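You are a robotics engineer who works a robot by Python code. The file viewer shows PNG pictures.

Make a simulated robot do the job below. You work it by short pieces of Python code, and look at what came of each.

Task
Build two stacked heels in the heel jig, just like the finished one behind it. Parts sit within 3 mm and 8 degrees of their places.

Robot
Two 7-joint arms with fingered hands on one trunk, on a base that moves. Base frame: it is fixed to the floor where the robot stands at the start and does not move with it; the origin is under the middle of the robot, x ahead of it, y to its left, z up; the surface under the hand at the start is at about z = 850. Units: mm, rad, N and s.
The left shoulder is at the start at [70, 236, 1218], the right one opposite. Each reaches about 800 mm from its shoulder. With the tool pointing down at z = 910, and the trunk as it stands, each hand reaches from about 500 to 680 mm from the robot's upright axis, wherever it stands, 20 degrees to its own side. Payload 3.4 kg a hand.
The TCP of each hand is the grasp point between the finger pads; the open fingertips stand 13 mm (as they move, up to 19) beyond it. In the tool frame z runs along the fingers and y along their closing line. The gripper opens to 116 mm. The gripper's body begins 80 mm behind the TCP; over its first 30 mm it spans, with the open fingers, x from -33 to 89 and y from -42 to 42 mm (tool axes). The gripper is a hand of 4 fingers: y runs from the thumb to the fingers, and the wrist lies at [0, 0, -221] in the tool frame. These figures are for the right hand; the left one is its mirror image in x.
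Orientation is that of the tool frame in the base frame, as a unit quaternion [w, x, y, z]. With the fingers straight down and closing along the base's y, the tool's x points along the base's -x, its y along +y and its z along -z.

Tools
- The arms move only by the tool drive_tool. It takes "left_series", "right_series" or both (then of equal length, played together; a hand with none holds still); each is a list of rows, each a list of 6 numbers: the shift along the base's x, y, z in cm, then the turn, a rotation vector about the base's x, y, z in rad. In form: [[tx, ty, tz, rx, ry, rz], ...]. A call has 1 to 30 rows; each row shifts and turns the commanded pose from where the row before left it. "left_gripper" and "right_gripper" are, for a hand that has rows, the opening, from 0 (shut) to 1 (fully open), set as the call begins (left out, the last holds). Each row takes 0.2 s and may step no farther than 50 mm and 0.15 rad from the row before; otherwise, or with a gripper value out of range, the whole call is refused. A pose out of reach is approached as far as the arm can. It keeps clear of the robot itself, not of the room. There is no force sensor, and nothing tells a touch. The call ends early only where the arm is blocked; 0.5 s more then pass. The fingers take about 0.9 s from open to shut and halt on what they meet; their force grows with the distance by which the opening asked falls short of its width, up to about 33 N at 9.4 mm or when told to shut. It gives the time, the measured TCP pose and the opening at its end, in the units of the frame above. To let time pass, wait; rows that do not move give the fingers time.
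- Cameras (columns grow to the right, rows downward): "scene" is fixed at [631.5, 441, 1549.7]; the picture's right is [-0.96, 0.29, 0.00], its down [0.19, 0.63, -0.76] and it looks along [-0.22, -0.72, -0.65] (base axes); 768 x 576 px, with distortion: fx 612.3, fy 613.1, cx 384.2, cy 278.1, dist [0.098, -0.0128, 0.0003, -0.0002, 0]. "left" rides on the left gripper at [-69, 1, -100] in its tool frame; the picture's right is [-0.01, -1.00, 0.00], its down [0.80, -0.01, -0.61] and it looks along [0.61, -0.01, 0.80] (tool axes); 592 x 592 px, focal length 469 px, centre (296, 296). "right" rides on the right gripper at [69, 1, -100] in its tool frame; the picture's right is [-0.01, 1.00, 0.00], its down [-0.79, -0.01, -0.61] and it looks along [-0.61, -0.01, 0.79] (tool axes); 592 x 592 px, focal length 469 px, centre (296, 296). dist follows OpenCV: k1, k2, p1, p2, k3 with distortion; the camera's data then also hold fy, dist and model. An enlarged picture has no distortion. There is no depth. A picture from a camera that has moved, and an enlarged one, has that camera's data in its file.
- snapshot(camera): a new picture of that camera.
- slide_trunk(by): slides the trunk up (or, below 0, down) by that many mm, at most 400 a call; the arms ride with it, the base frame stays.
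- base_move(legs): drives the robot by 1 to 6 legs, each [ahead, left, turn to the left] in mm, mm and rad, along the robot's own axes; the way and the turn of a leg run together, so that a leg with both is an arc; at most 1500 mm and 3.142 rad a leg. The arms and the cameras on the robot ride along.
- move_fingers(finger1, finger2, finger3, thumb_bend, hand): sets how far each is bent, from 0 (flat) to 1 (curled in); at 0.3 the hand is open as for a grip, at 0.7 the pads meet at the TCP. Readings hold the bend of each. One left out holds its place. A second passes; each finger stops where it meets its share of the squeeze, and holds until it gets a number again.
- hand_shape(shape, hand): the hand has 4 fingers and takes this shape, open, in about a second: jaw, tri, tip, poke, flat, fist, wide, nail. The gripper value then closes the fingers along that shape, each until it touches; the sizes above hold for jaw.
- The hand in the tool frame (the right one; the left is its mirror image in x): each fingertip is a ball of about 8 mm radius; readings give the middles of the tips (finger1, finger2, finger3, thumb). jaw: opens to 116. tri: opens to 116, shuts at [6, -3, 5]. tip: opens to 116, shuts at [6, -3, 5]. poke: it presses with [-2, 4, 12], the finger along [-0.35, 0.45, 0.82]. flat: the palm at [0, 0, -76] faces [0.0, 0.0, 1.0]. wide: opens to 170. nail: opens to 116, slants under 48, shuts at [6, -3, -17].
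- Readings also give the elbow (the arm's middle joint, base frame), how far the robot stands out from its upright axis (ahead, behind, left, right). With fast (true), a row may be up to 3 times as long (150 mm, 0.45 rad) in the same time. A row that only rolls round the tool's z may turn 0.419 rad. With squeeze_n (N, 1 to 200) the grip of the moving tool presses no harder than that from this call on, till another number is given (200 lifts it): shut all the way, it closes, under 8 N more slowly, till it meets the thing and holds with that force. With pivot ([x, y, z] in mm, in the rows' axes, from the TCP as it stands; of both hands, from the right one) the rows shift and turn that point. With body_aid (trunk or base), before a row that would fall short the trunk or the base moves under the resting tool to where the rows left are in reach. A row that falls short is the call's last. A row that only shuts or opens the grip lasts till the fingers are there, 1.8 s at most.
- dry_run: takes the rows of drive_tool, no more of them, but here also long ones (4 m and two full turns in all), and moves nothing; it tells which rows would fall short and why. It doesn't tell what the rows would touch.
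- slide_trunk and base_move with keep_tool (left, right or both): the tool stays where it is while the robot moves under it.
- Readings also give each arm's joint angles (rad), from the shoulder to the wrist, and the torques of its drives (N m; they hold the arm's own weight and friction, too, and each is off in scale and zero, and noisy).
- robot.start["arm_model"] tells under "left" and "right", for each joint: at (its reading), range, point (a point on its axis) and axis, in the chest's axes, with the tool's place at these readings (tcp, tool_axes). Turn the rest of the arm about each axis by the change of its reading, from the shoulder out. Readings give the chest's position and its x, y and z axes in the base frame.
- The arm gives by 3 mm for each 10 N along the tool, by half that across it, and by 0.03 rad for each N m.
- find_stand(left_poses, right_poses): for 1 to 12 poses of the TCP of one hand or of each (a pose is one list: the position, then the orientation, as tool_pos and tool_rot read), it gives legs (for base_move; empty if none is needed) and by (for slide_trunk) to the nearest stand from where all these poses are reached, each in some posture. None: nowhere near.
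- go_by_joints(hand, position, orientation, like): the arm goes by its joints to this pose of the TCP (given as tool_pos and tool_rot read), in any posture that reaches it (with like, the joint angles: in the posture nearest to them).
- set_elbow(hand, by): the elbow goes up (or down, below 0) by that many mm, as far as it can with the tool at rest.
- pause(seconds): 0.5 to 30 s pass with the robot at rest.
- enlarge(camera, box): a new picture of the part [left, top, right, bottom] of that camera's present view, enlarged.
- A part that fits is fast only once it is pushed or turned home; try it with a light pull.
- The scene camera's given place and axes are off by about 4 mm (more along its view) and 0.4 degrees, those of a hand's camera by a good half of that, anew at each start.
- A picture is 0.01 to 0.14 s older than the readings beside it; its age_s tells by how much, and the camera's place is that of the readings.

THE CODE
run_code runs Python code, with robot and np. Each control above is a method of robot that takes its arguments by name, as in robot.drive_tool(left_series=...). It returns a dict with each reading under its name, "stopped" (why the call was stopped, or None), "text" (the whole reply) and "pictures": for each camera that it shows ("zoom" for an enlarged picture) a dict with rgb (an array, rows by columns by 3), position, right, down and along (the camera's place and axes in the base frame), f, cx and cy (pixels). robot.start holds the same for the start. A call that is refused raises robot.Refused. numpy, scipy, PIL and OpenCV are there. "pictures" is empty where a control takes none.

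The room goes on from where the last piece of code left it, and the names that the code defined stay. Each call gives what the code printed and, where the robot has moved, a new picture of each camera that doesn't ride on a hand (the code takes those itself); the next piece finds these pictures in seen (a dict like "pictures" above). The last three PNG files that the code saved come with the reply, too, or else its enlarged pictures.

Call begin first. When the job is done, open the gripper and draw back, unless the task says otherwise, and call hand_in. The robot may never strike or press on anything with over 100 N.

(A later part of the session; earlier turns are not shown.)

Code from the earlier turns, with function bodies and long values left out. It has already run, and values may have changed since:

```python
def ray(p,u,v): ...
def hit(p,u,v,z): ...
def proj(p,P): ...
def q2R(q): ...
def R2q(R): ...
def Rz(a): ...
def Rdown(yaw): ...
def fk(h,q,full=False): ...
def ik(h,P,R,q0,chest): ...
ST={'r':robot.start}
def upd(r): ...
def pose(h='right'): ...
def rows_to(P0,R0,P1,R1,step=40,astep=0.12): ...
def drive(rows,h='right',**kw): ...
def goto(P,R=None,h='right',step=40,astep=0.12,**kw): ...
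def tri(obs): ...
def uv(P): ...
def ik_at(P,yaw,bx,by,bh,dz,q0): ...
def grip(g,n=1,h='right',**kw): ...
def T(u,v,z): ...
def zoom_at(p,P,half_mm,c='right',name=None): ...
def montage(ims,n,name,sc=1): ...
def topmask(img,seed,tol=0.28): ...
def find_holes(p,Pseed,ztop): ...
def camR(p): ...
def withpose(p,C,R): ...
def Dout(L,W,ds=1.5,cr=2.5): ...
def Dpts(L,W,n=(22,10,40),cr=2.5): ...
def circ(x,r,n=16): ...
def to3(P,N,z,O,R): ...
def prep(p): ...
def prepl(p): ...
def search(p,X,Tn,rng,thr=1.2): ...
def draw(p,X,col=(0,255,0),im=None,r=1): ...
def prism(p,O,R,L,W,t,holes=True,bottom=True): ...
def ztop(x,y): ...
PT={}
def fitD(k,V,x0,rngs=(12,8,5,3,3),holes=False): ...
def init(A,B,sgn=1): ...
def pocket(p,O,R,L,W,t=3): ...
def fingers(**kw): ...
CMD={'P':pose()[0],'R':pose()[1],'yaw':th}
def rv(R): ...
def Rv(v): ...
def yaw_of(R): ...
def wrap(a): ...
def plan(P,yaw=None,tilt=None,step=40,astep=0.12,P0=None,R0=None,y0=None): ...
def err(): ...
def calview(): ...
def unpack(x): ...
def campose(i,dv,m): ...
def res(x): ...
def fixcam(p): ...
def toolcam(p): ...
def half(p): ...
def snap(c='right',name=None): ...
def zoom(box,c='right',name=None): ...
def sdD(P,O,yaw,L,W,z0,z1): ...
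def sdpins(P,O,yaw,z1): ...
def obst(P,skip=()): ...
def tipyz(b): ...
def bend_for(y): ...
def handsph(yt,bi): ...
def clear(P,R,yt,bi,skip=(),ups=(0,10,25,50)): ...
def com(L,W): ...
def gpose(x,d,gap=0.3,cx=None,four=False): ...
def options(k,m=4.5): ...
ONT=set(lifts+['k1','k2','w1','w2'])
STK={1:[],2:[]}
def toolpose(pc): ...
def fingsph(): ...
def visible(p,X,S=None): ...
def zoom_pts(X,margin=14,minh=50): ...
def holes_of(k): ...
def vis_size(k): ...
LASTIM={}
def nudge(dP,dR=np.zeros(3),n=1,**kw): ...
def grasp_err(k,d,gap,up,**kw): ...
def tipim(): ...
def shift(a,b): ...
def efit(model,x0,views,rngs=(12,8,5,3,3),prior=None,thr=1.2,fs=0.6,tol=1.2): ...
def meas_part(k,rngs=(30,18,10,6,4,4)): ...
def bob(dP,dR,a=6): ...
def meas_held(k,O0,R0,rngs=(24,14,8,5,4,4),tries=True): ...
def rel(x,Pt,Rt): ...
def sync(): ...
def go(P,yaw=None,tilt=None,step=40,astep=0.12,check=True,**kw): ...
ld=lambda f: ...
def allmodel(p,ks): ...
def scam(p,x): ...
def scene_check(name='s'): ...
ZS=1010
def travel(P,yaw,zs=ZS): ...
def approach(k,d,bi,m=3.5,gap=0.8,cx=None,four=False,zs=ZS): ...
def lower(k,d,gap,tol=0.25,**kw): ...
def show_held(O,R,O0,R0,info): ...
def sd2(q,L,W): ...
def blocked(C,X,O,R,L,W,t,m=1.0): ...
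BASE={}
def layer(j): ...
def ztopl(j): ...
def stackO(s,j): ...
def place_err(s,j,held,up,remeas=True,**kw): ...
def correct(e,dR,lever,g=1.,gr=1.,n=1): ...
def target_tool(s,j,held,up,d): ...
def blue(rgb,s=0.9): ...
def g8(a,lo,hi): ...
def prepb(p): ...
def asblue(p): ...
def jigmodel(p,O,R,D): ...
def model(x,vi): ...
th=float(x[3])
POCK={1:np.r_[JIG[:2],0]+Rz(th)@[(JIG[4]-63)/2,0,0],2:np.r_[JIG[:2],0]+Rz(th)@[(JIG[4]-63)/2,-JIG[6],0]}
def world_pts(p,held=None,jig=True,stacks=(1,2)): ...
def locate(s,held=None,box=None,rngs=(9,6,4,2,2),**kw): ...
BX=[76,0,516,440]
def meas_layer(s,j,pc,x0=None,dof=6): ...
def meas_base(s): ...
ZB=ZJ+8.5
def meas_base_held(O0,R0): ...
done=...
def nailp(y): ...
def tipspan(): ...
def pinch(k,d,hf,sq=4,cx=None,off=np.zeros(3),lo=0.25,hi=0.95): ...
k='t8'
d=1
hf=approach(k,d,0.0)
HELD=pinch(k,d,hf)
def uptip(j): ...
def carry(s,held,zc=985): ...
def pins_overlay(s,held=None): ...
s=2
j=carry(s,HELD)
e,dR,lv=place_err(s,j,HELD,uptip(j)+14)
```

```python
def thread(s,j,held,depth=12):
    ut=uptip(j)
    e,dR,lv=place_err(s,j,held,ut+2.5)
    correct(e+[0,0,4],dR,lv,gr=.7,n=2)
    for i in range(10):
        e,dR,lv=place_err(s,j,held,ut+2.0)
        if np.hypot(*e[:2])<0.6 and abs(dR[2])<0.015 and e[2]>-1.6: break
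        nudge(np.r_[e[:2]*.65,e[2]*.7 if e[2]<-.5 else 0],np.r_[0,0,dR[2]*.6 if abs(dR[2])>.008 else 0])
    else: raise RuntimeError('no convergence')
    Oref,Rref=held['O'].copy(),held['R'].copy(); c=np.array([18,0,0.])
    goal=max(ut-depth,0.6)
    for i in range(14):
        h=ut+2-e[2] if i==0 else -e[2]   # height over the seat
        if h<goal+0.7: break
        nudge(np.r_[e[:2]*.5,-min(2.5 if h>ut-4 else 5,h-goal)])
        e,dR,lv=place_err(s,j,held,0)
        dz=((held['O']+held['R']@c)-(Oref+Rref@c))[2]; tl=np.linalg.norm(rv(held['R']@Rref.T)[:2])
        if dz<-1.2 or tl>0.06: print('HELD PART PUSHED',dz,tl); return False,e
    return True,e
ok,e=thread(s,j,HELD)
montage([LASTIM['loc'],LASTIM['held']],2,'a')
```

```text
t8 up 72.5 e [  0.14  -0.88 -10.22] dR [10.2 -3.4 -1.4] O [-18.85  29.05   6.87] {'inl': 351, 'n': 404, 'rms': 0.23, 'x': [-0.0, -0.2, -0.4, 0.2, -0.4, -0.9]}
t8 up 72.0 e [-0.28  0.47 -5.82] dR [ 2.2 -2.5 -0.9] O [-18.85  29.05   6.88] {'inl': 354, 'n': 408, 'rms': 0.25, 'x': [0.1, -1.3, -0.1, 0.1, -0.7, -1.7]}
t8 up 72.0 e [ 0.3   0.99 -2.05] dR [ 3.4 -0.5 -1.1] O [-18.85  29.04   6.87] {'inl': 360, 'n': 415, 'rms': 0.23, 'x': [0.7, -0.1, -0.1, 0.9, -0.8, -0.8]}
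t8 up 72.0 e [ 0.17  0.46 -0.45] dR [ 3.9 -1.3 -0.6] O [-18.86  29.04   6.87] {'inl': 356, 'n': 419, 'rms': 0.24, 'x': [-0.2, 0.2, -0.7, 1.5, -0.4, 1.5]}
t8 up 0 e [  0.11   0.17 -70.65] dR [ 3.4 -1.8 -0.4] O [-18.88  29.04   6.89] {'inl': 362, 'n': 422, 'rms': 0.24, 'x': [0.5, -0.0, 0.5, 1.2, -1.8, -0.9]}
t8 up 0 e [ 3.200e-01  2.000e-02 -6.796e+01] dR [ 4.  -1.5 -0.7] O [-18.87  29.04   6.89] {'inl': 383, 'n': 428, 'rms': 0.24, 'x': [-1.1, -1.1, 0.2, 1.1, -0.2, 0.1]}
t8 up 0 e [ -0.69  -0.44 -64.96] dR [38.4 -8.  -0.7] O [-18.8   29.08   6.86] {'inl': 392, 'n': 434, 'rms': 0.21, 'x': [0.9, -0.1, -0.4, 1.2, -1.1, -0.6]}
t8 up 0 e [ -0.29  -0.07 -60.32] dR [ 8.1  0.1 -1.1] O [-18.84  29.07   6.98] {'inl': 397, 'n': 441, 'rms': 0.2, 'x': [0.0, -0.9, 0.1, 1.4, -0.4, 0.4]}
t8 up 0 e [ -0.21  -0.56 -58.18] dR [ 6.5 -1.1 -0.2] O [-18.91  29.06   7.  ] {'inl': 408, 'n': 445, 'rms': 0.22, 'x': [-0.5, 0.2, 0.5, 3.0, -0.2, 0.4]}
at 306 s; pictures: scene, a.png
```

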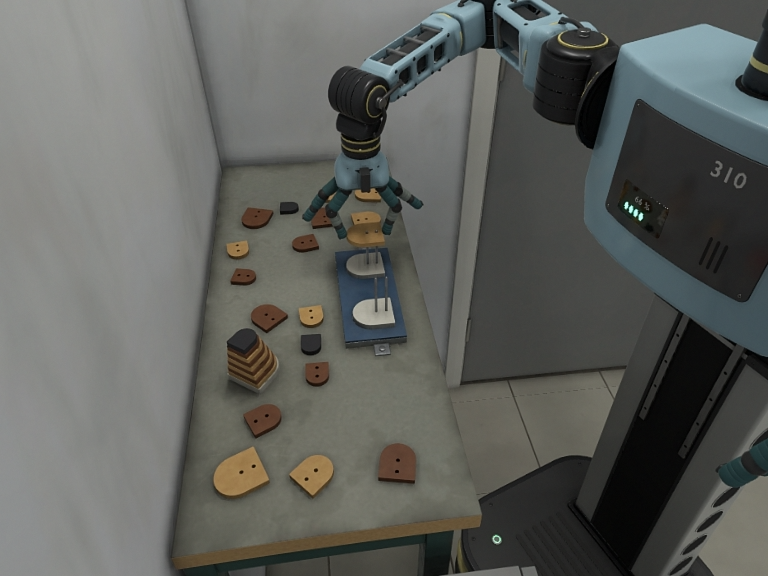

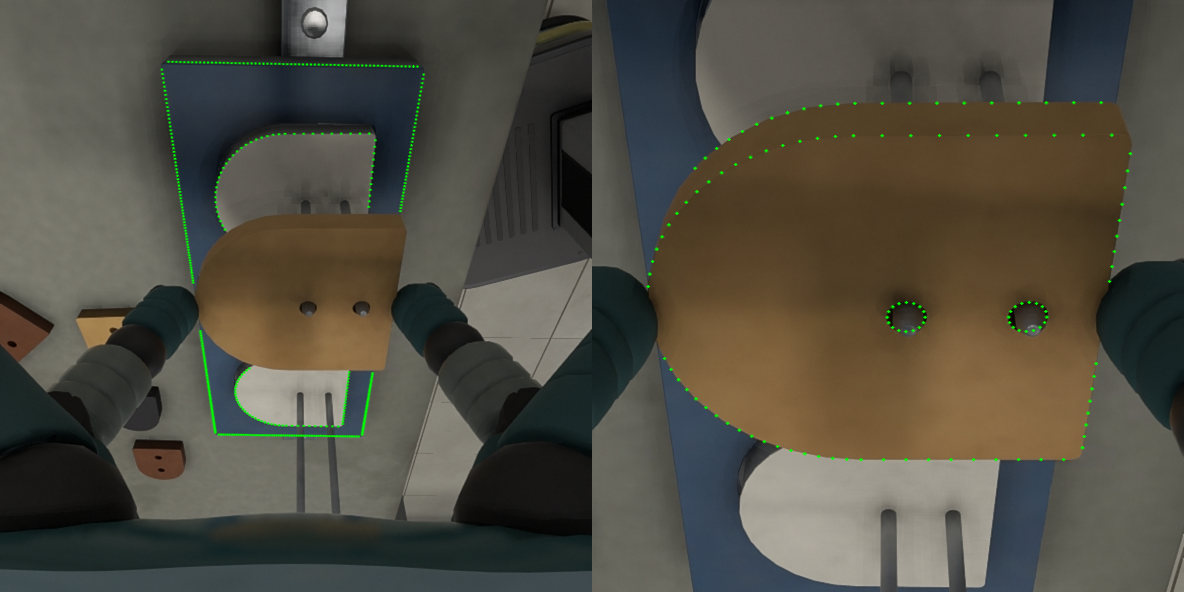

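```python
np.set_printoptions(suppress=True)
def slide(s,j,held,e):
    c=np.array([18,0,0.]); z0=(held['O']+held['R']@c)[2]; stall=0
    for i in range(20):
        h=-e[2]
        if h<1.0: break
        step=min(9,h-0.2) if h<4 or h>12 else h-2
        nudge(np.r_[np.clip(e[:2]*.6,-1,1),-step],n=2 if step>4 else 1)
        e,dR,lv=place_err(s,j,held,0)
        dz=(held['O']+held['R']@c)[2]-z0
        stall=stall+1 if h+e[2]<0.25 else 0
        if dz<-1.0 or stall>=2:
            print('stopped at',-e[2],'in-hand',dz)
            if -e[2]>2.2: return False,e
            break
    return True,e
def release(s,j,held):
    b=bend_for(held['hf']+8+4.5)
    for i in range(3):
        fingers(finger2=b,finger3=b)
        if tipspan()>2*held['hf']+16+6: break
    print('open',round(tipspan()-2*held['hf']-16,1))
    STK[s].append(held['k']); top=ZB+70+13+16
    sync(); nudge(np.array([0,0,10.]),n=2); nudge(np.array([0,0,max(top-CMD['P'][2],20)]),n=max(2,int((top-CMD['P'][2])/16)))
def inspect(s):
    j=len(STK[s])-1
    pc,li=locate(s,None,stacks=()); print(li)
    y,info=meas_layer(s,j,pc); im=LASTIM['layer']
    y0,info0=meas_layer(s,0,pc)
    return y,y0,info0,im
ok,e=slide(s,j,HELD,e); i1=LASTIM['loc']
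if ok:
    release(s,j,HELD); y,y0,i0,im=inspect(s)
    montage([i1,im,LASTIM['layer']],3,'a')
```

```text
t8 up 0 e [  0.22  -0.24 -48.42] dR [ 9.  -1.2 -0.7] O [-18.87  29.05   7.  ] {'inl': 406, 'n': 469, 'rms': 0.26, 'x': [-0.3, -0.1, -0.1, 1.5, -0.3, 0.6]}
t8 up 0 e [  0.09   0.05 -40.69] dR [ 6.8 -1.1  0.1] O [-18.89  29.05   6.96] {'inl': 409, 'n': 469, 'rms': 0.26, 'x': [-0.2, 0.9, 1.2, 0.8, -0.1, 0.9]}
t8 up 0 e [ -0.47  -0.79 -31.81] dR [13.9 -4.1 -1.7] O [-18.7   29.07   6.97] {'inl': 443, 'n': 506, 'rms': 0.27, 'x': [-0.3, -0.5, -0.7, -1.7, -0.2, -0.4]}
t8 up 0 e [  0.22  -0.65 -22.29] dR [ 8.5 -0.2 -0.9] O [-18.83  29.08   7.05] {'inl': 419, 'n': 498, 'rms': 0.26, 'x': [1.4, 0.0, 0.0, -0.4, -0.2, 0.5]}
t8 up 0 e [  0.22   0.55 -12.79] dR [ 6.9 -0.   0.2] O [-18.87  29.09   7.12] {'inl': 406, 'n': 490, 'rms': 0.27, 'x': [0.4, -0.1, 1.2, 0.1, -2.0, -0.8]}
t8 up 0 e [ 0.43  0.03 -3.88] dR [4.3 1.2 0.4] O [-18.86  29.11   7.18] {'inl': 306, 'n': 386, 'rms': 0.3, 'x': [0.3, -0.3, 0.7, 0.4, -0.5, -0.2]}
t8 up 0 e [-0.4   0.32 -0.19] dR [ 8.4 -0.  -0.7] O [-18.83  29.1    7.12] {'inl': 301, 'n': 367, 'rms': 0.29, 'x': [0.8, -0.5, 0.8, 0.9, -1.0, -0.6]}
open 7.8
{'inl': 391, 'n': 428, 'rms': 0.15, 'x': [0.4, -0.2, -0.2, 3.3, -0.6, -1.7]}
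layer 2 1 t8 off [ 0.24  0.03 -0.63] rot deg [ 0.1 -0.1 -0. ] {'inl': 76, 'n': 82, 'rms': 0.31}
layer 2 0 w2 off [-0.4  -0.33  3.13] rot deg [ 5.   0.1 -0.6] {'inl': 54, 'n': 82, 'rms': 0.53}
at 316 s; pictures: scene, a.png
```

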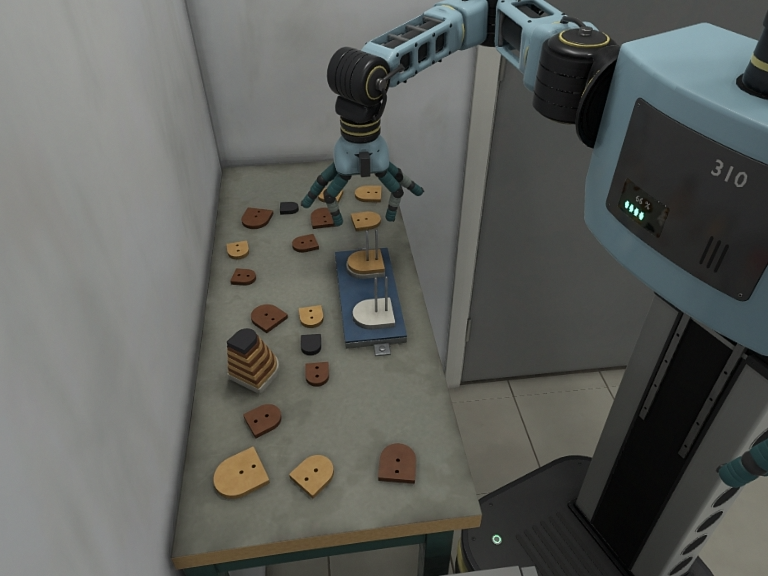

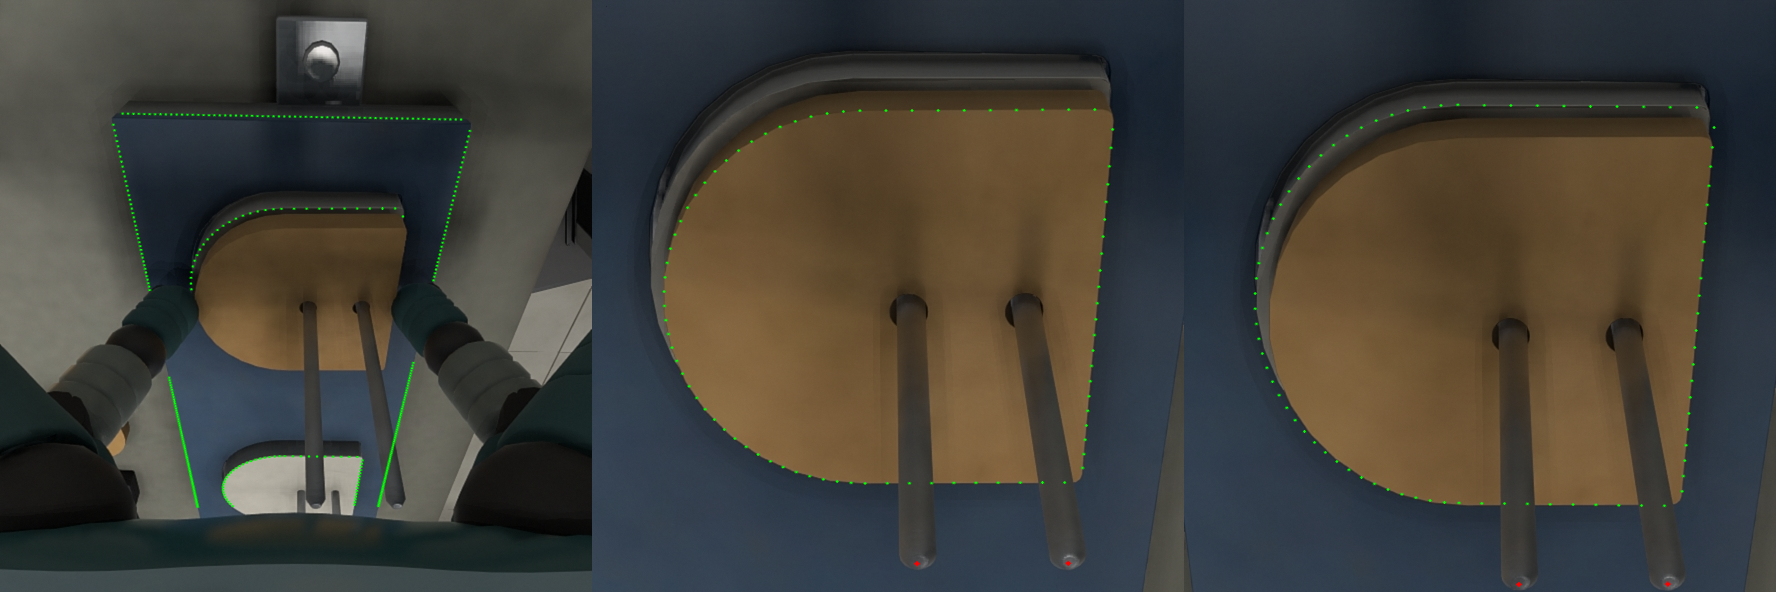

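```python
def inspect(s):
    j=len(STK[s])-1
    pc,li=locate(s,None,stacks=()); print(li)
    y,info=meas_layer(s,j,pc); return y,LASTIM['layer']
def seatclear(k,s,d):
    j=len(STK[s]); O,R=stackO(s,j); x=np.r_[O,BASE[s][2],PT[k][4:7]]; P,yaw,hf=gpose(x,d,2.0); had=k in ONT; ONT.discard(k)
    out=[(bi,clear(P,Rdown(yaw),hf+12.5,bi,('stk%d'%s,),ups=(0,10,25,50,70))) for bi in(0,.1,.2,.3)]
    if had: ONT.add(k)
    return out
def approach(k,d,bi,m=3.5,gap=1.4,cx=None,zs=ZS,off=np.zeros(3)):
    P,yaw,hf=gpose(PT[k],d,gap,cx); b=bend_for(hf+8+m); P=P+off
    c=clear(P,Rdown(yaw),hf+8+m,bi,(k,)); print(k,'clear',c,'yaw',round(yaw-th,2))
    if c[0]<0.5: raise RuntimeError('no room')
    sync()
    if CMD['P'][2]<zs-25: go(np.r_[CMD['P'][:2],zs-20])
    fingers(finger1=bi,thumb_bend=bi,finger2=b,finger3=b)
    go(np.r_[P[:2],zs-10],yaw)
    for i in range(3):
        f=ST['r']['right_fingertips']
        if abs(tipspan()-2*(hf+8+m))<2.2 and min(f[0][1],-f[3][1])>tipyz(bi)[0]-3.5: break
        fingers(finger1=bi,thumb_bend=bi,finger2=b,finger3=b)
    go(P+[0,0,95],yaw); go(P+[0,0,40],step=25); print(ST['r']['right_joint angles'],ST['r']['right_fingertips'])
    dP,dR=grasp_err(k,d,gap,16,cx=cx); nudge(dP+off,dR,2)
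    for i in range(5):
        dP,dR=grasp_err(k,d,gap,16,cx=cx); dP=dP+off
        if np.hypot(*dP[:2])<0.9 and np.linalg.norm(dR)<0.012: break
        nudge(dP*.8,dR*0.6)
    nudge(np.r_[dP[:2]*.5,dP[2]-12],n=2)
    return hf
k='t1';d=0;s=1
for o in options(k,3.5): print(o)
print(seatclear(k,s,d))
hf=approach(k,d,0.0); HELD=pinch(k,d,hf)
montage([LASTIM['held'],snap()['rgb']],2,'a')
```

```text
(0, np.float64(0.39), [(10.9, 'b4'), (2.7, 'b4'), (-7.7, 'b4')])
(1, np.float64(1.96), [(-33.2, 'wall'), (-25.2, 'wall'), (-9.2, 'wall')])
(2, np.float64(3.54), [(-30.0, 'wall'), (-30.0, 'wall'), (-30.0, 'wall')])
(3, np.float64(5.11), [(-4.0, 'wall'), (2.6, 't2'), (-7.7, 't2')])
[(0, (10.5, 'jig')), (0.1, (10.4, 'stk2')), (0.2, (10.5, 'jig')), (0.3, (10.5, 'jig'))]
t1 clear (11.9, 'b4') yaw 0.39
[1.429, 0.302, -1.665, 0.96, -1.602, 1.377, 2.187] [[18.6, 95.9, -15.3], [-18.2, 39.5, 5.4], [-18.9, -40.1, 4.2], [18.4, -91.3, -11.0]]
t1 up 16 dP [ -0.29   1.6  -21.85] dR [-3.6  0.9 -6. ] {'inl': 131, 'n': 136, 'rms': 0.51} [-0.7  0.   0.6] 0.0007
t1 up 16 dP [-1.4  -0.68 -1.41] dR [-2.1 -2.6  2.3] {'inl': 132, 'n': 136, 'rms': 0.51} [ 0.3 -0.5 -0.4] 0.0003
t1 up 16 dP [ 1.   -0.27 -0.13] dR [ 6.9 -6.1  1.6] {'inl': 130, 'n': 136, 'rms': 0.53} [ 0.7 -1.1  0.7] 0.0002
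t1 up 16 dP [-0.58  0.08 -0.19] dR [3.3 5.5 2.3] {'inl': 131, 'n': 136, 'rms': 0.5} [-0.4 -0.4  0.1] 0.0018
t1 up 0 dP [-0.3   0.41 -3.58] dR [2.6 5.4 2.2] {'inl': 128, 'n': 136, 'rms': 0.5} [-0.1 -1.3  0.1] 0.0018
t1 up 0 dP [-0.51 -0.22 -1.9 ] dR [1.6 6.  1.8] {'inl': 134, 'n': 136, 'rms': 0.51} [ 0.4 -0.2 -0.1] 0.0002
t1 up 0 dP [-0.54 -0.32 -1.6 ] dR [1.6 6.1 1.7] {'inl': 130, 'n': 136, 'rms': 0.5} [ 0.5 -0.2  0. ] 0.0001
t1 up 0 dP [-0.11  0.   -1.33] dR [1.3 3.8 1.2] {'inl': 125, 'n': 136, 'rms': 0.51} [-0.5  0.2 -1.1] -0.0007
t1 up 0 dP [-0.35  0.24 -0.16] dR [3.4 4.8 2.2] {'inl': 132, 'n': 136, 'rms': 0.54} [-1.2 -0.1 -0.6] 0.0009
t1 up 0 dP [-0.75 -0.08 -1.31] dR [0.8 6.  1.2] {'inl': 129, 'n': 136, 'rms': 0.48} [ 1.3  0.6 -0.6] -0.0004
t1 up 0 dP [-0.52  0.08 -1.37] dR [1.  6.4 1.6] {'inl': 130, 'n': 136, 'rms': 0.48} [ 1.1  0.5 -0.5] -0.0003
t1 up 0 dP [-0.36 -0.06 -1.05] dR [1.  6.2 2. ] {'inl': 131, 'n': 136, 'rms': 0.5} [ 1.2  0.6 -0.7] 0.0001
t1 up 0 dP [-0.2  -0.53 -0.31] dR [2.  7.2 1.6] {'inl': 131, 'n': 136, 'rms': 0.49} [0.5 0.2 0.6] -0.0011
O0 [ 8.75 -0.47  6.11]
span -2.1 [[-19.1, 33.6, 5.3], [-19.1, -35.3, 4.1]]
t 332.2 dO [-0.03 -0.55 -0.16] rot [ 0.  0. -0.] {'inl': 120, 'n': 127, 'rms': 0.46} [[-19.1, 33.6, 5.3], [-19.1, -35.3, 4.1]]
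t 334.3 dO [ 0.02 -0.16  0.09] rot [-0.2  0.6  0. ] {'inl': 124, 'n': 126, 'rms': 0.46} [[-19.1, 33.5, 4.5], [-19.1, -34.8, 4.6]]
at 334 s; pictures: scene, a.png
```

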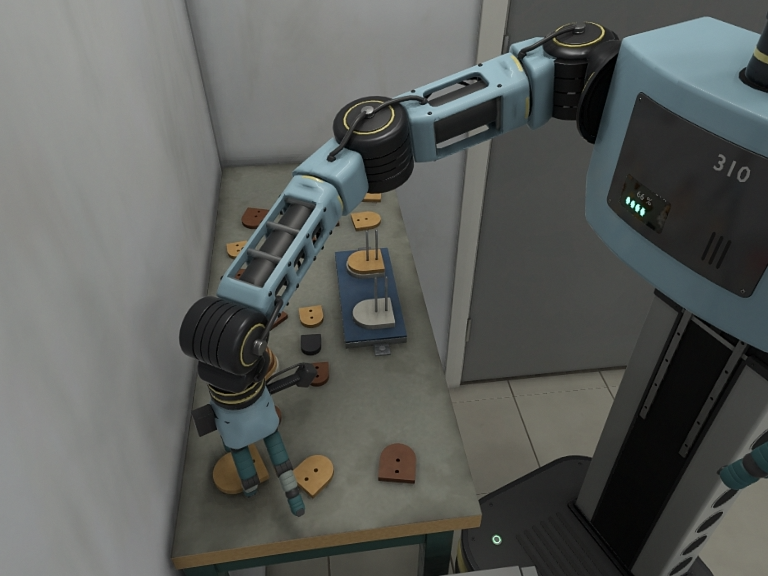

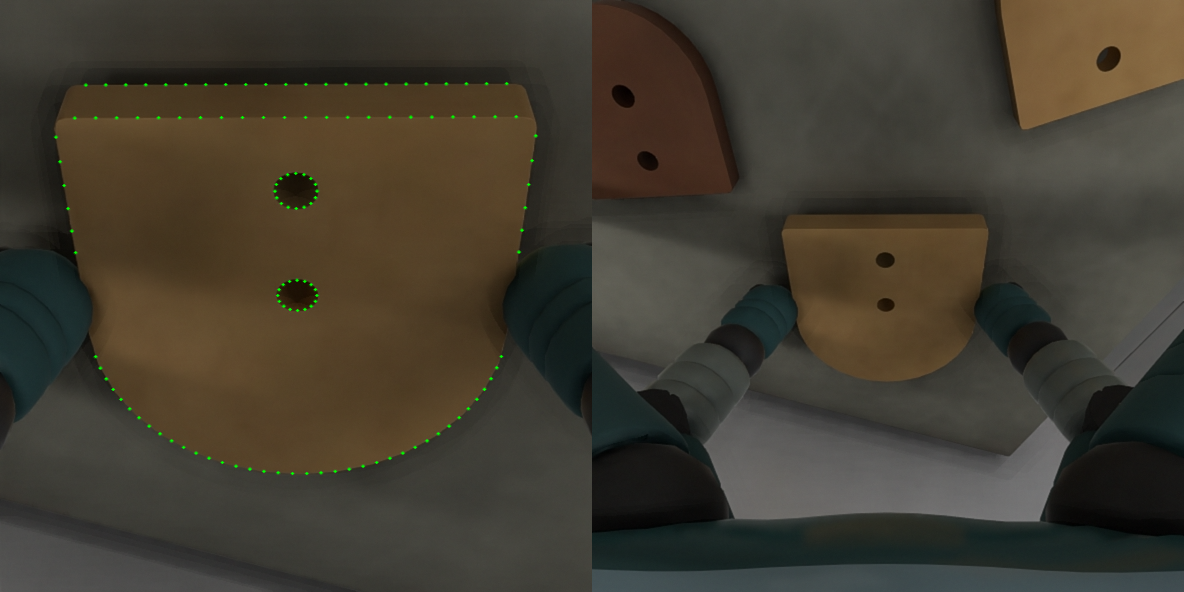

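```python
def place(s,held):
    j=carry(s,held)
    ok,e=thread(s,j,held); i0=LASTIM['held']
    if ok: ok,e=slide(s,j,held,e)
    i1=LASTIM['loc']
    if not ok:
        montage([i0,i1,LASTIM['held']],3,'a'); raise RuntimeError('not seated')
    release(s,j,held); y,im=inspect(s)
    montage([i0,i1,im],3,'a'); return y
y=place(1,HELD)
```

```text
[1.585, 1.499, -1.679, 2.442, -1.656, 1.504, 2.868] clear at seat (9.7, 'jig')
t1 up 72.5 e [ -2.12   0.22 -12.56] dR [-8.1 -7.3  0.5] O [ 8.41 -1.16  6.49] {'inl': 308, 'n': 363, 'rms': 0.24, 'x': [0.0, 0.1, 0.7, -1.2, -1.4, 0.8]}
t1 up 72.0 e [-0.86  0.05 -4.96] dR [-8.8 -1.8 -1.9] O [ 8.51 -1.32  6.32] {'inl': 310, 'n': 353, 'rms': 0.24, 'x': [-0.3, -0.2, 0.2, -0.9, -0.8, 0.3]}
t1 up 72.0 e [-0.01 -1.49 -1.05] dR [-5.9 -2.9  0.2] O [ 8.52 -1.23  6.29] {'inl': 282, 'n': 341, 'rms': 0.25, 'x': [-0.4, -0.4, -0.4, -0.6, -0.6, 0.1]}
t1 up 72.0 e [ 0.77  0.28 -0.41] dR [-7.7 -3.6 -1. ] O [ 8.58 -1.28  6.18] {'inl': 284, 'n': 361, 'rms': 0.25, 'x': [-0.1, -0.3, 0.5, -0.2, -0.8, -0.3]}
t1 up 72.0 e [ 0.06  0.13 -0.12] dR [-7.1 -4.1 -0.7] O [ 8.6  -1.27  6.16] {'inl': 314, 'n': 360, 'rms': 0.24, 'x': [-0.2, -0.1, 1.1, 0.1, -0.9, -0.6]}
t1 up 0 e [ -0.19  -0.33 -69.65] dR [-9.3 -3.2 -1.8] O [ 8.57 -1.31  6.18] {'inl': 302, 'n': 356, 'rms': 0.26, 'x': [0.5, 0.9, 0.7, -0.4, -1.4, 1.4]}
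t1 up 0 e [ -0.39   0.4  -67.51] dR [-16.9 -50.5  -1.6] O [ 8.55 -1.3   4.93] {'inl': 299, 'n': 356, 'rms': 0.26, 'x': [0.2, -0.1, -0.1, -0.4, -0.8, 0.6]}
t1 up 0 e [  0.22  -0.44 -64.26] dR [-6.4 -5.  -0.6] O [ 8.55 -1.25  6.21] {'inl': 282, 'n': 341, 'rms': 0.25, 'x': [0.5, -0.4, 0.7, 0.4, -0.7, -0.0]}
t1 up 0 e [  0.37  -0.16 -58.83] dR [-8.1 -2.7 -1.4] O [ 8.56 -1.28  6.29] {'inl': 258, 'n': 327, 'rms': 0.27, 'x': [-0.1, -0.7, 1.0, -0.5, -0.8, 0.0]}
t1 up 0 e [ -0.1   -0.39 -58.21] dR [-9.4 -3.  -1.4] O [ 8.59 -1.28  6.19] {'inl': 255, 'n': 326, 'rms': 0.26, 'x': [-0.4, 0.7, -0.2, -0.3, -0.3, 1.0]}
t1 up 0 e [ -0.59  -0.17 -50.01] dR [-16.3 -51.1  -0.6] O [ 8.65 -1.27  4.91] {'inl': 257, 'n': 306, 'rms': 0.28, 'x': [-0.1, 0.1, 0.4, -0.6, -1.1, 0.8]}
t1 up 0 e [ -0.18  -0.16 -40.84] dR [-9.9 -6.6 -0.5] O [ 8.62 -1.29  6.14] {'inl': 234, 'n': 281, 'rms': 0.31, 'x': [-1.0, 0.4, 0.0, -1.2, -1.0, 1.6]}
t1 up 0 e [ -0.67   0.63 -32.07] dR [-13.9 -19.4  -1. ] O [ 8.6  -1.19  5.77] {'inl': 219, 'n': 257, 'rms': 0.28, 'x': [0.3, 0.7, 0.6, -0.9, -1.3, 1.2]}
t1 up 0 e [ -0.29   0.53 -22.03] dR [-11.3 -11.4   0.2] O [ 8.58 -1.12  6.12] {'inl': 196, 'n': 233, 'rms': 0.28, 'x': [0.9, 0.0, 0.5, -0.6, -1.2, 0.2]}
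t1 up 0 e [  0.18  -0.36 -13.24] dR [-12.1 -18.7   0.5] O [ 8.63 -1.11  5.88] {'inl': 171, 'n': 211, 'rms': 0.28, 'x': [1.0, -0.2, 1.0, -0.4, -0.6, 1.7]}
t1 up 0 e [-0.29 -1.13 -2.73] dR [-12.5  16.3  -2.2] O [ 8.53 -1.21  6.65] {'inl': 163, 'n': 198, 'rms': 0.32, 'x': [-1.4, -0.8, -1.4, -1.0, -13.9, 0.8]}
t1 up 0 e [ 0.6   0.1  -1.77] dR [-17.  -21.   -0.8] O [ 8.69 -1.15  6.03] {'inl': 158, 'n': 206, 'rms': 0.31, 'x': [0.8, 0.5, 0.1, 1.2, -0.3, -1.2]}
t1 up 0 e [ 0.17 -0.17 -0.08] dR [-6.9  0.1 -0.9] O [ 8.57 -1.21  6.57] {'inl': 191, 'n': 218, 'rms': 0.38, 'x': [0.2, -0.0, 0.5, -0.4, -2.1, 0.7]}
open 8.3
{'inl': 272, 'n': 326, 'rms': 0.16, 'x': [0.4, 0.1, 1.4, 0.4, -0.8, -0.3]}
layer 1 1 t1 off [-1.24  0.45  2.86] rot deg [-0.2  1.4 -0.1] {'inl': 68, 'n': 82, 'rms': 0.47}
at 356 s; pictures: scene, a.png
```

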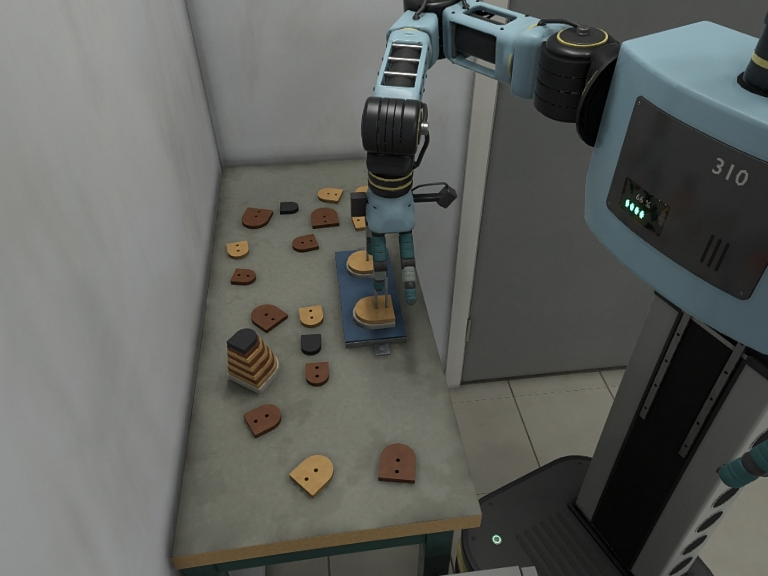

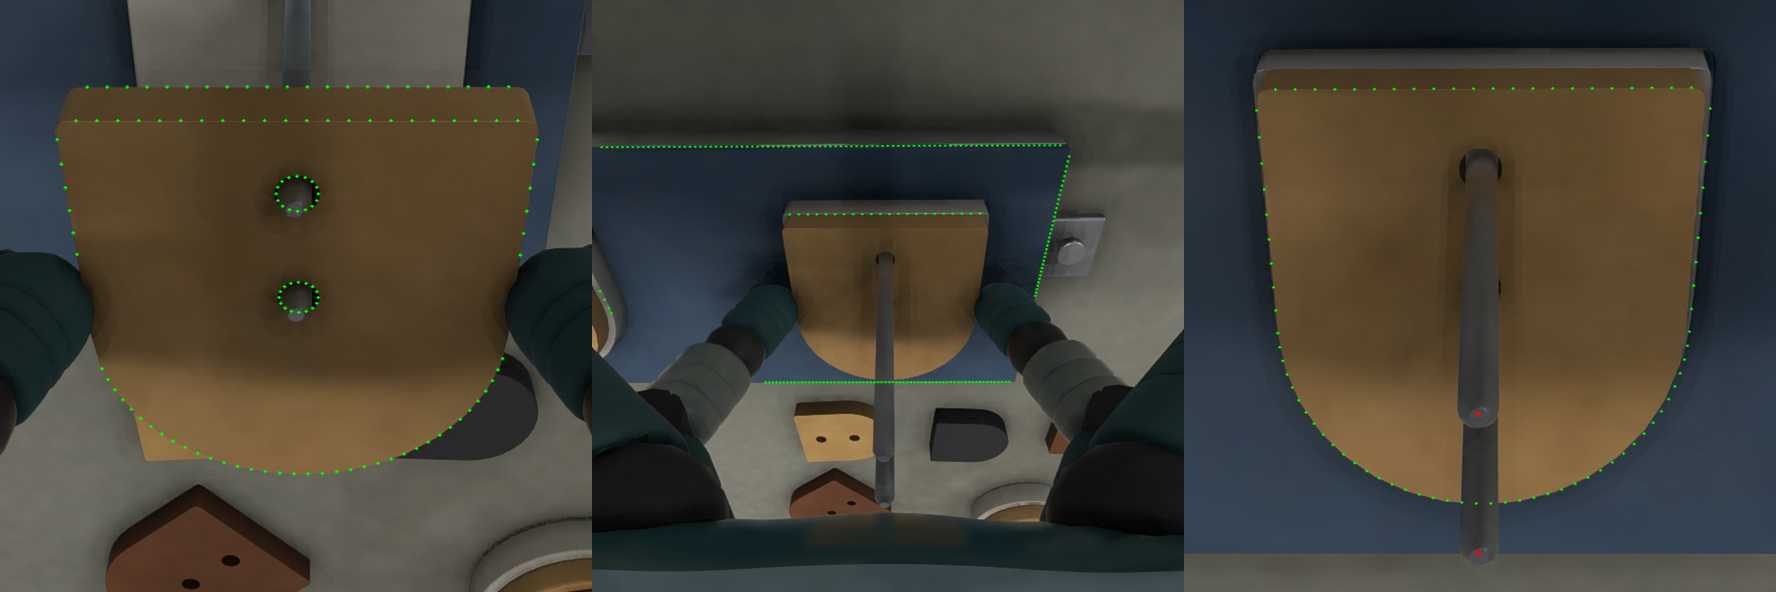

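```python
def meas_layer(s,j,pc):
    L,W,t=layer(j); k=STK[s][j]; Lv,Wv,tv=vis_size(k); O,R=stackO(s,j); P,N=Dpts(L,W)
    a=proj(pc,to3(P,N,0,O,R)[0]); lo=a.min(0)-26; hi=a.max(0)+26; h=min(max((hi-lo).max()/2,70),296); c=np.clip((lo+hi)/2,h,592-h)
    p=withpose(zoom([c[0]-h,c[1]-h,c[0]+h,c[1]+h]),pc['position'],camR(pc))
    vis=visible(p,prism(p,O,R,Lv,Wv,tv,False,True)[0]); piv=O+R@[18,0,0]
    def model(y,vi):
        Rn=Rv(y[3:])@R; X,Tn,v=prism(p,piv+y[:3]-Rn@[18,0,0],Rn,Lv,Wv,tv,False,True); return p,X,Tn,v&vis
    best=None
    for o in [(0,0,0),(.5,0,0),(-.5,0,0),(0,.5,0),(0,-.5,0),(0,0,-1),(0,0,1.5),(0,0,4)]:
        y,info=efit(model,np.r_[o,0,0,0].astype(float),1,rngs=(5,4,3,3),tol=1.3,prior=lambda y:np.repeat(y[3:5]/0.01,4))
        if best is None or info['inl']>best[1]['inl']: best=(y,info)
        if info['inl']>.88*info['n']: break
    y,info=best; _,X,_,v=model(y,0); im=draw(p,X[v],r=.8)
    Ob,Rb=stackO(s,0); LASTIM['layer']=draw(p,[Ob+Rb@[px,0,69.5] for px in(10,26)],(255,0,0),im,r=2)
    print('layer',s,j,k,'off',y[:3].round(2),'rot deg',np.degrees(y[3:]).round(1),info)
    return y,info
inspect(1)
def pathclear(P,yaw):
    f=ST['r']['right_fingertips']; S=handsph(max(f[1][1],-f[2][1]),0.0 if f[0][1]>80 else 0.2); worst=(999,'')
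    for s_ in np.linspace(0,1,30):
        Pp=CMD['P']+s_*(np.array(P)-CMD['P']); W_=S[:,:3]@Rdown(CMD['yaw']+s_*(yaw-CMD['yaw'])).T+Pp
        for a,b_ in obst(W_).items():
            m=float((b_-S[:,3]).min())
            if m<worst[0]: worst=(round(m,1),a)
    return worst
_go=go
def go(P,yaw=None,tilt=None,**kw):
    if yaw is not None and (abs(yaw-CMD['yaw'])>0.2 or np.hypot(*(np.array(P)-CMD['P'])[:2])>30):
        c=pathclear(P,yaw)
        if c[0]<5: raise RuntimeError('path too tight %s'%(c,))
    return _go(P,yaw,tilt,**kw)
k='b13';d=1;s=2
for o in options(k,3.5): print(o)
print(seatclear(k,s,d))
hf=approach(k,d,0.0); HELD=pinch(k,d,hf); y=place(s,HELD)
```

```text
{'inl': 279, 'n': 326, 'rms': 0.17, 'x': [0.4, 0.1, 1.4, 0.4, -0.8, -0.3]}
layer 1 1 t1 off [-0.31 -0.05  0.36] rot deg [ 0.  -0.1  0.1] {'inl': 91, 'n': 104, 'rms': 0.35}
(0, np.float64(4.77), [(5.1, 't14'), (2.6, 't14'), (-7.7, 't14')])
(1, np.float64(0.06), [(8.4, 't15'), (2.6, 't15'), (-7.7, 't15')])
(2, np.float64(1.63), [(5.1, 't14'), (1.6, 'k2'), (-8.7, 'k2')])
(3, np.float64(3.2), [(8.3, 'b11'), (2.6, 'b11'), (-7.7, 'b11')])
[(0, (12.3, 'pins2')), (0.1, (12.3, 'pins2')), (0.2, (12.3, 'pins2')), (0.3, (12.3, 'pins2'))]
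b13 clear (9.5, 't15') yaw 0.06
[1.468, 1.939, -1.787, 1.765, -1.593, 1.253, 1.684] [[18.6, 95.9, -15.3], [-19.4, 39.5, 4.8], [-19.0, -40.2, 4.8], [18.4, -91.3, -11.0]]
b13 up 16 dP [  1.18   1.11 -22.7 ] dR [0.2 1.6 2.4] {'inl': 127, 'n': 134, 'rms': 0.54} [-0.4 -0.3  0.5] 0.0014
b13 up 16 dP [-0.52 -1.28  0.65] dR [-4.7  1.4  0.3] {'inl': 124, 'n': 134, 'rms': 0.57} [-0.1 -0.2 -0. ] 0.0009
b13 up 16 dP [-0.06 -0.78  0.57] dR [-2.7  2.   0.8] {'inl': 126, 'n': 135, 'rms': 0.58} [-1.4  0.  -0.2] 0.0016
b13 up 0 dP [ 0.24 -1.02 -5.6 ] dR [-1.3  1.9  1.7] {'inl': 125, 'n': 135, 'rms': 0.61} [-0.6 -0.2  0.2] 0.0017
b13 up 0 dP [-0.16 -0.12 -2.62] dR [-1.2  2.1  1.6] {'inl': 131, 'n': 135, 'rms': 0.58} [0.1 0.1 0.6] 0.0016
b13 up 0 dP [ 0.14  0.52 -0.6 ] dR [-2.2  3.3  1.4] {'inl': 129, 'n': 135, 'rms': 0.57} [-1.1 -0.3 -0.2] 0.0014
O0 [-19.03  29.05   6.55]
span -3.2 [[-18.8, 34.8, 5.1], [-18.9, -35.0, 5.6]]
t 367.5 dO [-0.2  -0.83  0.1 ] rot [ 0.  -0.1 -0.1] {'inl': 115, 'n': 122, 'rms': 0.56} [[-18.8, 34.8, 5.1], [-18.9, -35.0, 5.6]]
t 369.6 dO [-0.04  0.28  0.25] rot [-0.1  0.2 -0. ] {'inl': 117, 'n': 122, 'rms': 0.54} [[-18.8, 34.8, 5.1], [-18.9, -35.0, 5.6]]
[1.501, 1.939, -1.593, 2.314, -1.609, 1.487, 0.703] clear at seat (12.0, 'pins2')
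b13 up 64.5 e [  2.4    0.47 -10.42] dR [13.2 -4.2 -5.8] O [-19.24  28.45   7.01] {'inl': 384, 'n': 480, 'rms': 0.23, 'x': [-0.4, -0.1, 0.4, 1.4, -0.2, -0.6]}
b13 up 64.0 e [ 0.15 -0.56 -5.54] dR [ 4.3 -3.7 -5.7] O [-19.24  28.46   7.05] {'inl': 382, 'n': 483, 'rms': 0.23, 'x': [-0.5, -1.3, 0.4, 0.3, -0.8, -2.1]}
b13 up 64.0 e [ 0.69  0.14 -1.5 ] dR [ 4.5 -2.2 -5.6] O [-19.25  28.45   7.04] {'inl': 367, 'n': 488, 'rms': 0.22, 'x': [-0.5, -0.7, -0.1, 0.5, -0.5, -1.3]}
b13 up 64.0 e [-0.07 -0.07 -0.95] dR [ 4.9 -2.7 -5.6] O [-19.25  28.46   7.05] {'inl': 383, 'n': 489, 'rms': 0.23, 'x': [-0.0, -0.1, -0.8, 1.4, -0.7, -1.0]}
b13 up 0 e [ -0.33  -0.08 -62.17] dR [ 4.8 -1.7 -5.7] O [-19.23  28.47   7.05] {'inl': 378, 'n': 490, 'rms': 0.26, 'x': [0.1, -0.8, 0.8, 0.4, -0.7, -1.4]}
b13 up 0 e [  0.75   0.37 -59.73] dR [-3.  -2.5 -5. ] O [-19.28  28.36   7.05] {'inl': 420, 'n': 492, 'rms': 0.27, 'x': [-0.5, -0.2, 0.8, 0.9, -0.7, 0.8]}
b13 up 0 e [  0.77   0.23 -57.28] dR [ 4.  -4.3 -5.2] O [-19.24  28.33   6.99] {'inl': 407, 'n': 495, 'rms': 0.23, 'x': [-2.3, -0.4, 1.1, 2.5, -0.0, -1.3]}
b13 up 0 e [  0.04   0.18 -51.48] dR [ 2.8 -3.7 -4.9] O [-19.29  28.42   7.16] {'inl': 398, 'n': 484, 'rms': 0.23, 'x': [0.4, 0.3, 1.3, 0.2, -0.9, -0.9]}
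b13 up 0 e [  0.03   0.25 -51.31] dR [ 3.9 -3.1 -5.5] O [-19.27  28.41   7.16] {'inl': 380, 'n': 485, 'rms': 0.23, 'x': [0.5, 0.2, 1.3, 0.3, -0.7, -0.9]}
b13 up 0 e [  0.26   0.02 -49.47] dR [ 5.5 -3.  -5.7] O [-19.26  28.4    7.11] {'inl': 402, 'n': 483, 'rms': 0.23, 'x': [-0.1, -0.1, 0.3, 0.8, -0.4, -1.2]}
b13 up 0 e [  0.64   0.5  -40.39] dR [ 4.7 -3.4 -4.9] O [-19.27  28.42   7.19] {'inl': 402, 'n': 495, 'rms': 0.27, 'x': [-0.5, 1.1, 0.0, 1.7, -0.8, -0.5]}
b13 up 0 e [ -0.53   0.25 -31.25] dR [ 5.5 -4.3 -7.4] O [-19.2   28.52   7.12] {'inl': 428, 'n': 506, 'rms': 0.24, 'x': [1.1, 0.2, 0.2, -0.3, -0.2, -0.2]}
b13 up 0 e [ -1.02   0.09 -22.31] dR [ 6.1 -1.8 -6.1] O [-19.24  28.58   7.28] {'inl': 426, 'n': 523, 'rms': 0.23, 'x': [0.2, -0.3, 0.5, 0.7, -0.5, -0.9]}
b13 up 0 e [ -0.28  -0.3  -13.26] dR [ 9.8 -2.  -6.4] O [-19.23  28.5    7.34] {'inl': 435, 'n': 515, 'rms': 0.24, 'x': [-0.2, -0.1, 1.3, -0.4, -0.2, -0.2]}
b13 up 0 e [ 0.58 -0.94 -3.48] dR [10.7 -3.7 -5.9] O [-19.23  28.39   7.38] {'inl': 382, 'n': 486, 'rms': 0.24, 'x': [0.4, -0.7, 1.9, 1.6, 0.2, 0.7]}
b13 up 0 e [ 0.27 -0.09 -0.47] dR [ 6.  -3.7 -6.2] O [-19.28  28.48   7.51] {'inl': 342, 'n': 449, 'rms': 0.25, 'x': [-0.5, -1.7, 0.1, 1.0, 0.8, 0.5]}
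open 8.9
{'inl': 348, 'n': 428, 'rms': 0.13, 'x': [-0.4, -0.8, -0.5, 0.6, 0.2, 0.8]}
layer 2 2 b13 off [-0.4   0.13 -0.35] rot deg [-0.1 -0.   0.4] {'inl': 88, 'n': 101, 'rms': 0.45}
at 390 s; pictures: scene, a.png
```

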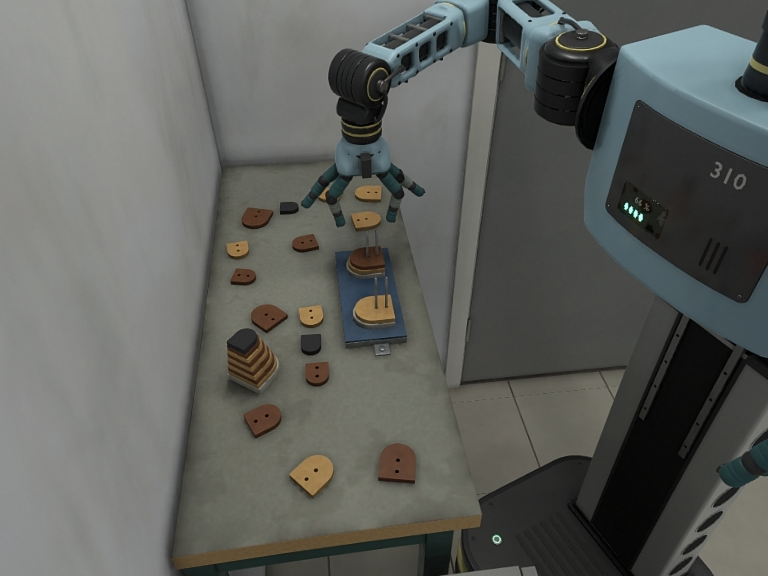

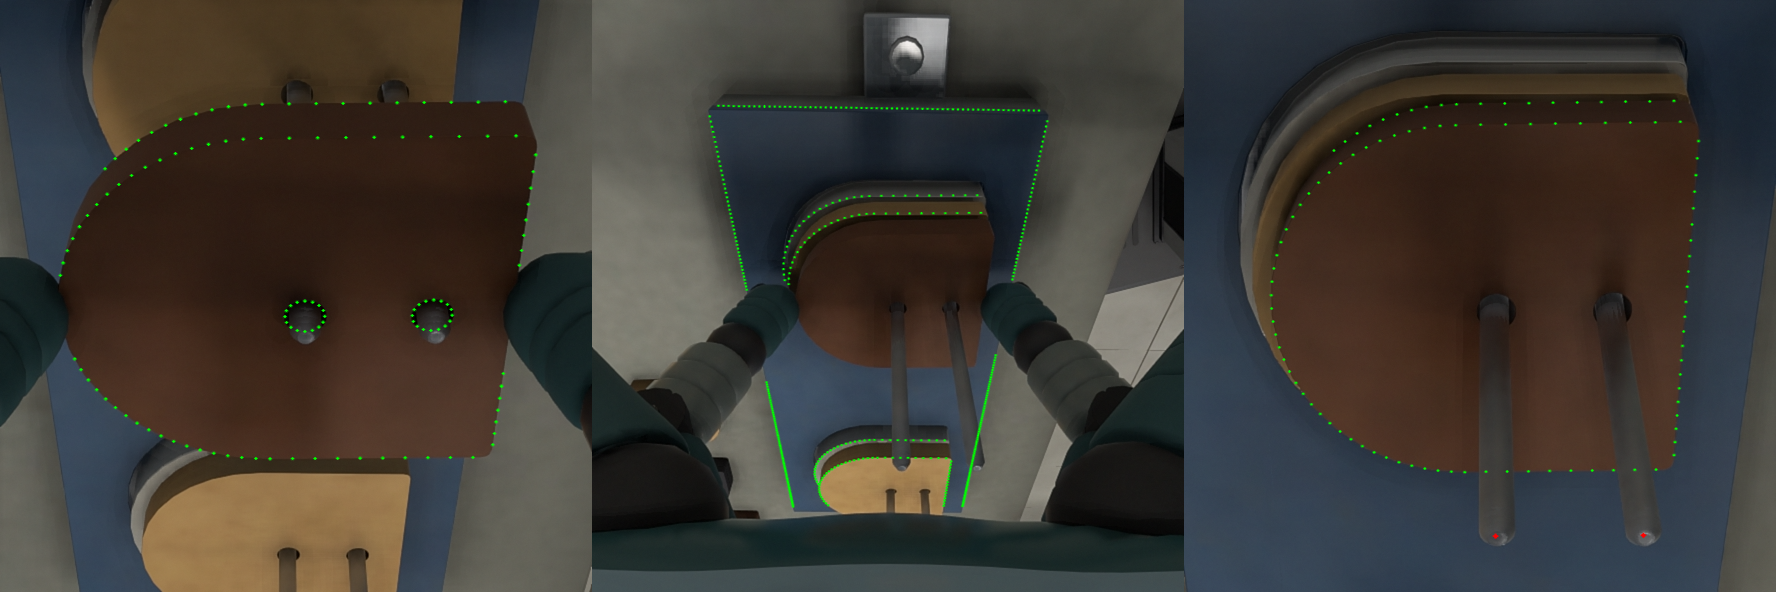

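```python
import io,contextlib
def quiet(f,*a,**kw):
    buf=io.StringIO()
    try:
        with contextlib.redirect_stdout(buf): return f(*a,**kw)
    except Exception: print(buf.getvalue()[-3500:]); buf=None; raise
    finally:
        if buf is not None:
            L=buf.getvalue().splitlines(); keep=[l for l in L if ' up ' not in l]; ups=[l for l in L if ' up ' in l]
            print('\n'.join(l[:170] for l in keep+ups[-1:]))
def do(k,d,s,bi=0.0,m=3.5,off=np.zeros(3),cx=None):
    global HELD
    assert PT[k][4]==layer(len(STK[s]))[0]
    print('seat',seatclear(k,s,d))
    hf=quiet(approach,k,d,bi,m,off=off,cx=cx); HELD=quiet(pinch,k,d,hf,off=off,cx=cx); HELD['bi']=bi
    return quiet(place,s,HELD)
for o in options('b12',3.5): print(o)
y=do('b12',3,1)
```

```text
(0, np.float64(1.25), [(-2.6, 'wall'), (5.6, 'wall'), (-8.7, 'k2')])
(1, np.float64(2.83), [(-29.1, 'wall'), (-29.1, 'wall'), (-29.1, 'wall')])
(2, np.float64(4.4), [(-26.3, 'wall'), (-18.0, 'wall'), (-1.6, 'wall')])
(3, np.float64(-0.32), [(16.1, 't10'), (15.7, 't10'), (-0.9, 'k2')])
seat [(0, (12.7, 'pins1')), (0.1, (12.7, 'pins1')), (0.2, (12.7, 'pins1')), (0.3, (12.7, 'pins1'))]
b12 clear (16.9, 't10') yaw -0.32
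[1.222, 1.429, -1.461, 1.096, -1.503, 1.346, 1.892] [[18.6, 95.9, -15.3], [-18.6, 40.2, 5.1], [-18.2, -40.6, 5.0], [18.4, -91.3, -11.0]]
b12 up 16 dP [-0.36 -0.02  0.69] dR [-0.5 -0.2 -0.4] {'inl': 131, 'n': 135, 'rms': 0.52} [-1.2  1.1 -0.9] 0.0001
O0 [-19.14 -28.22   6.61]
span -1.3 [[-19.7, 35.5, 4.9], [-18.2, -36.2, 4.9]]
t 403.1 dO [ 0.06 -1.06 -0.33] rot [0.  0.1 0.1] {'inl': 122, 'n': 125, 'rms': 0.51} [[-19.7, 35.5, 4.9], [-18.2, -36.2, 4.9]]
t 405.2 dO [-0.18 -0.33  0.43] rot [-0.1  0.2 -0.2] {'inl': 113, 'n': 122, 'rms': 0.5} [[-19.0, 33.4, 4.7], [-18.2, -36.2, 4.9]]
b12 up 0 dP [ 0.23  0.2  -0.82] dR [-1.3 -0.7 -0. ] {'inl': 130, 'n': 135, 'rms': 0.52} [-1.2  0.1  0.3] 0.0009
[1.131, 1.37, -1.213, 2.344, -1.684, 1.59, -1.829] clear at seat (11.5, 'pins1')
open 8.3
{'inl': 343, 'n': 390, 'rms': 0.14, 'x': [-0.1, 0.1, -0.6, -1.6, 0.3, 0.4]}
layer 1 2 b12 off [-0.16  0.09 -0.1 ] rot deg [ 0.1 -0.1 -0.4] {'inl': 77, 'n': 101, 'rms': 0.43}
b12 up 0 e [ 0.07 -0.03 -0.41] dR [-13.9  10.    4.5] O [-19.31 -29.67   7.53] {'inl': 358, 'n': 477, 'rms': 0.28, 'x': [0.0, -1.5, 1.6, -1.2, 0.1, -0.9]}
at 433 s; pictures: scene, a.png
```

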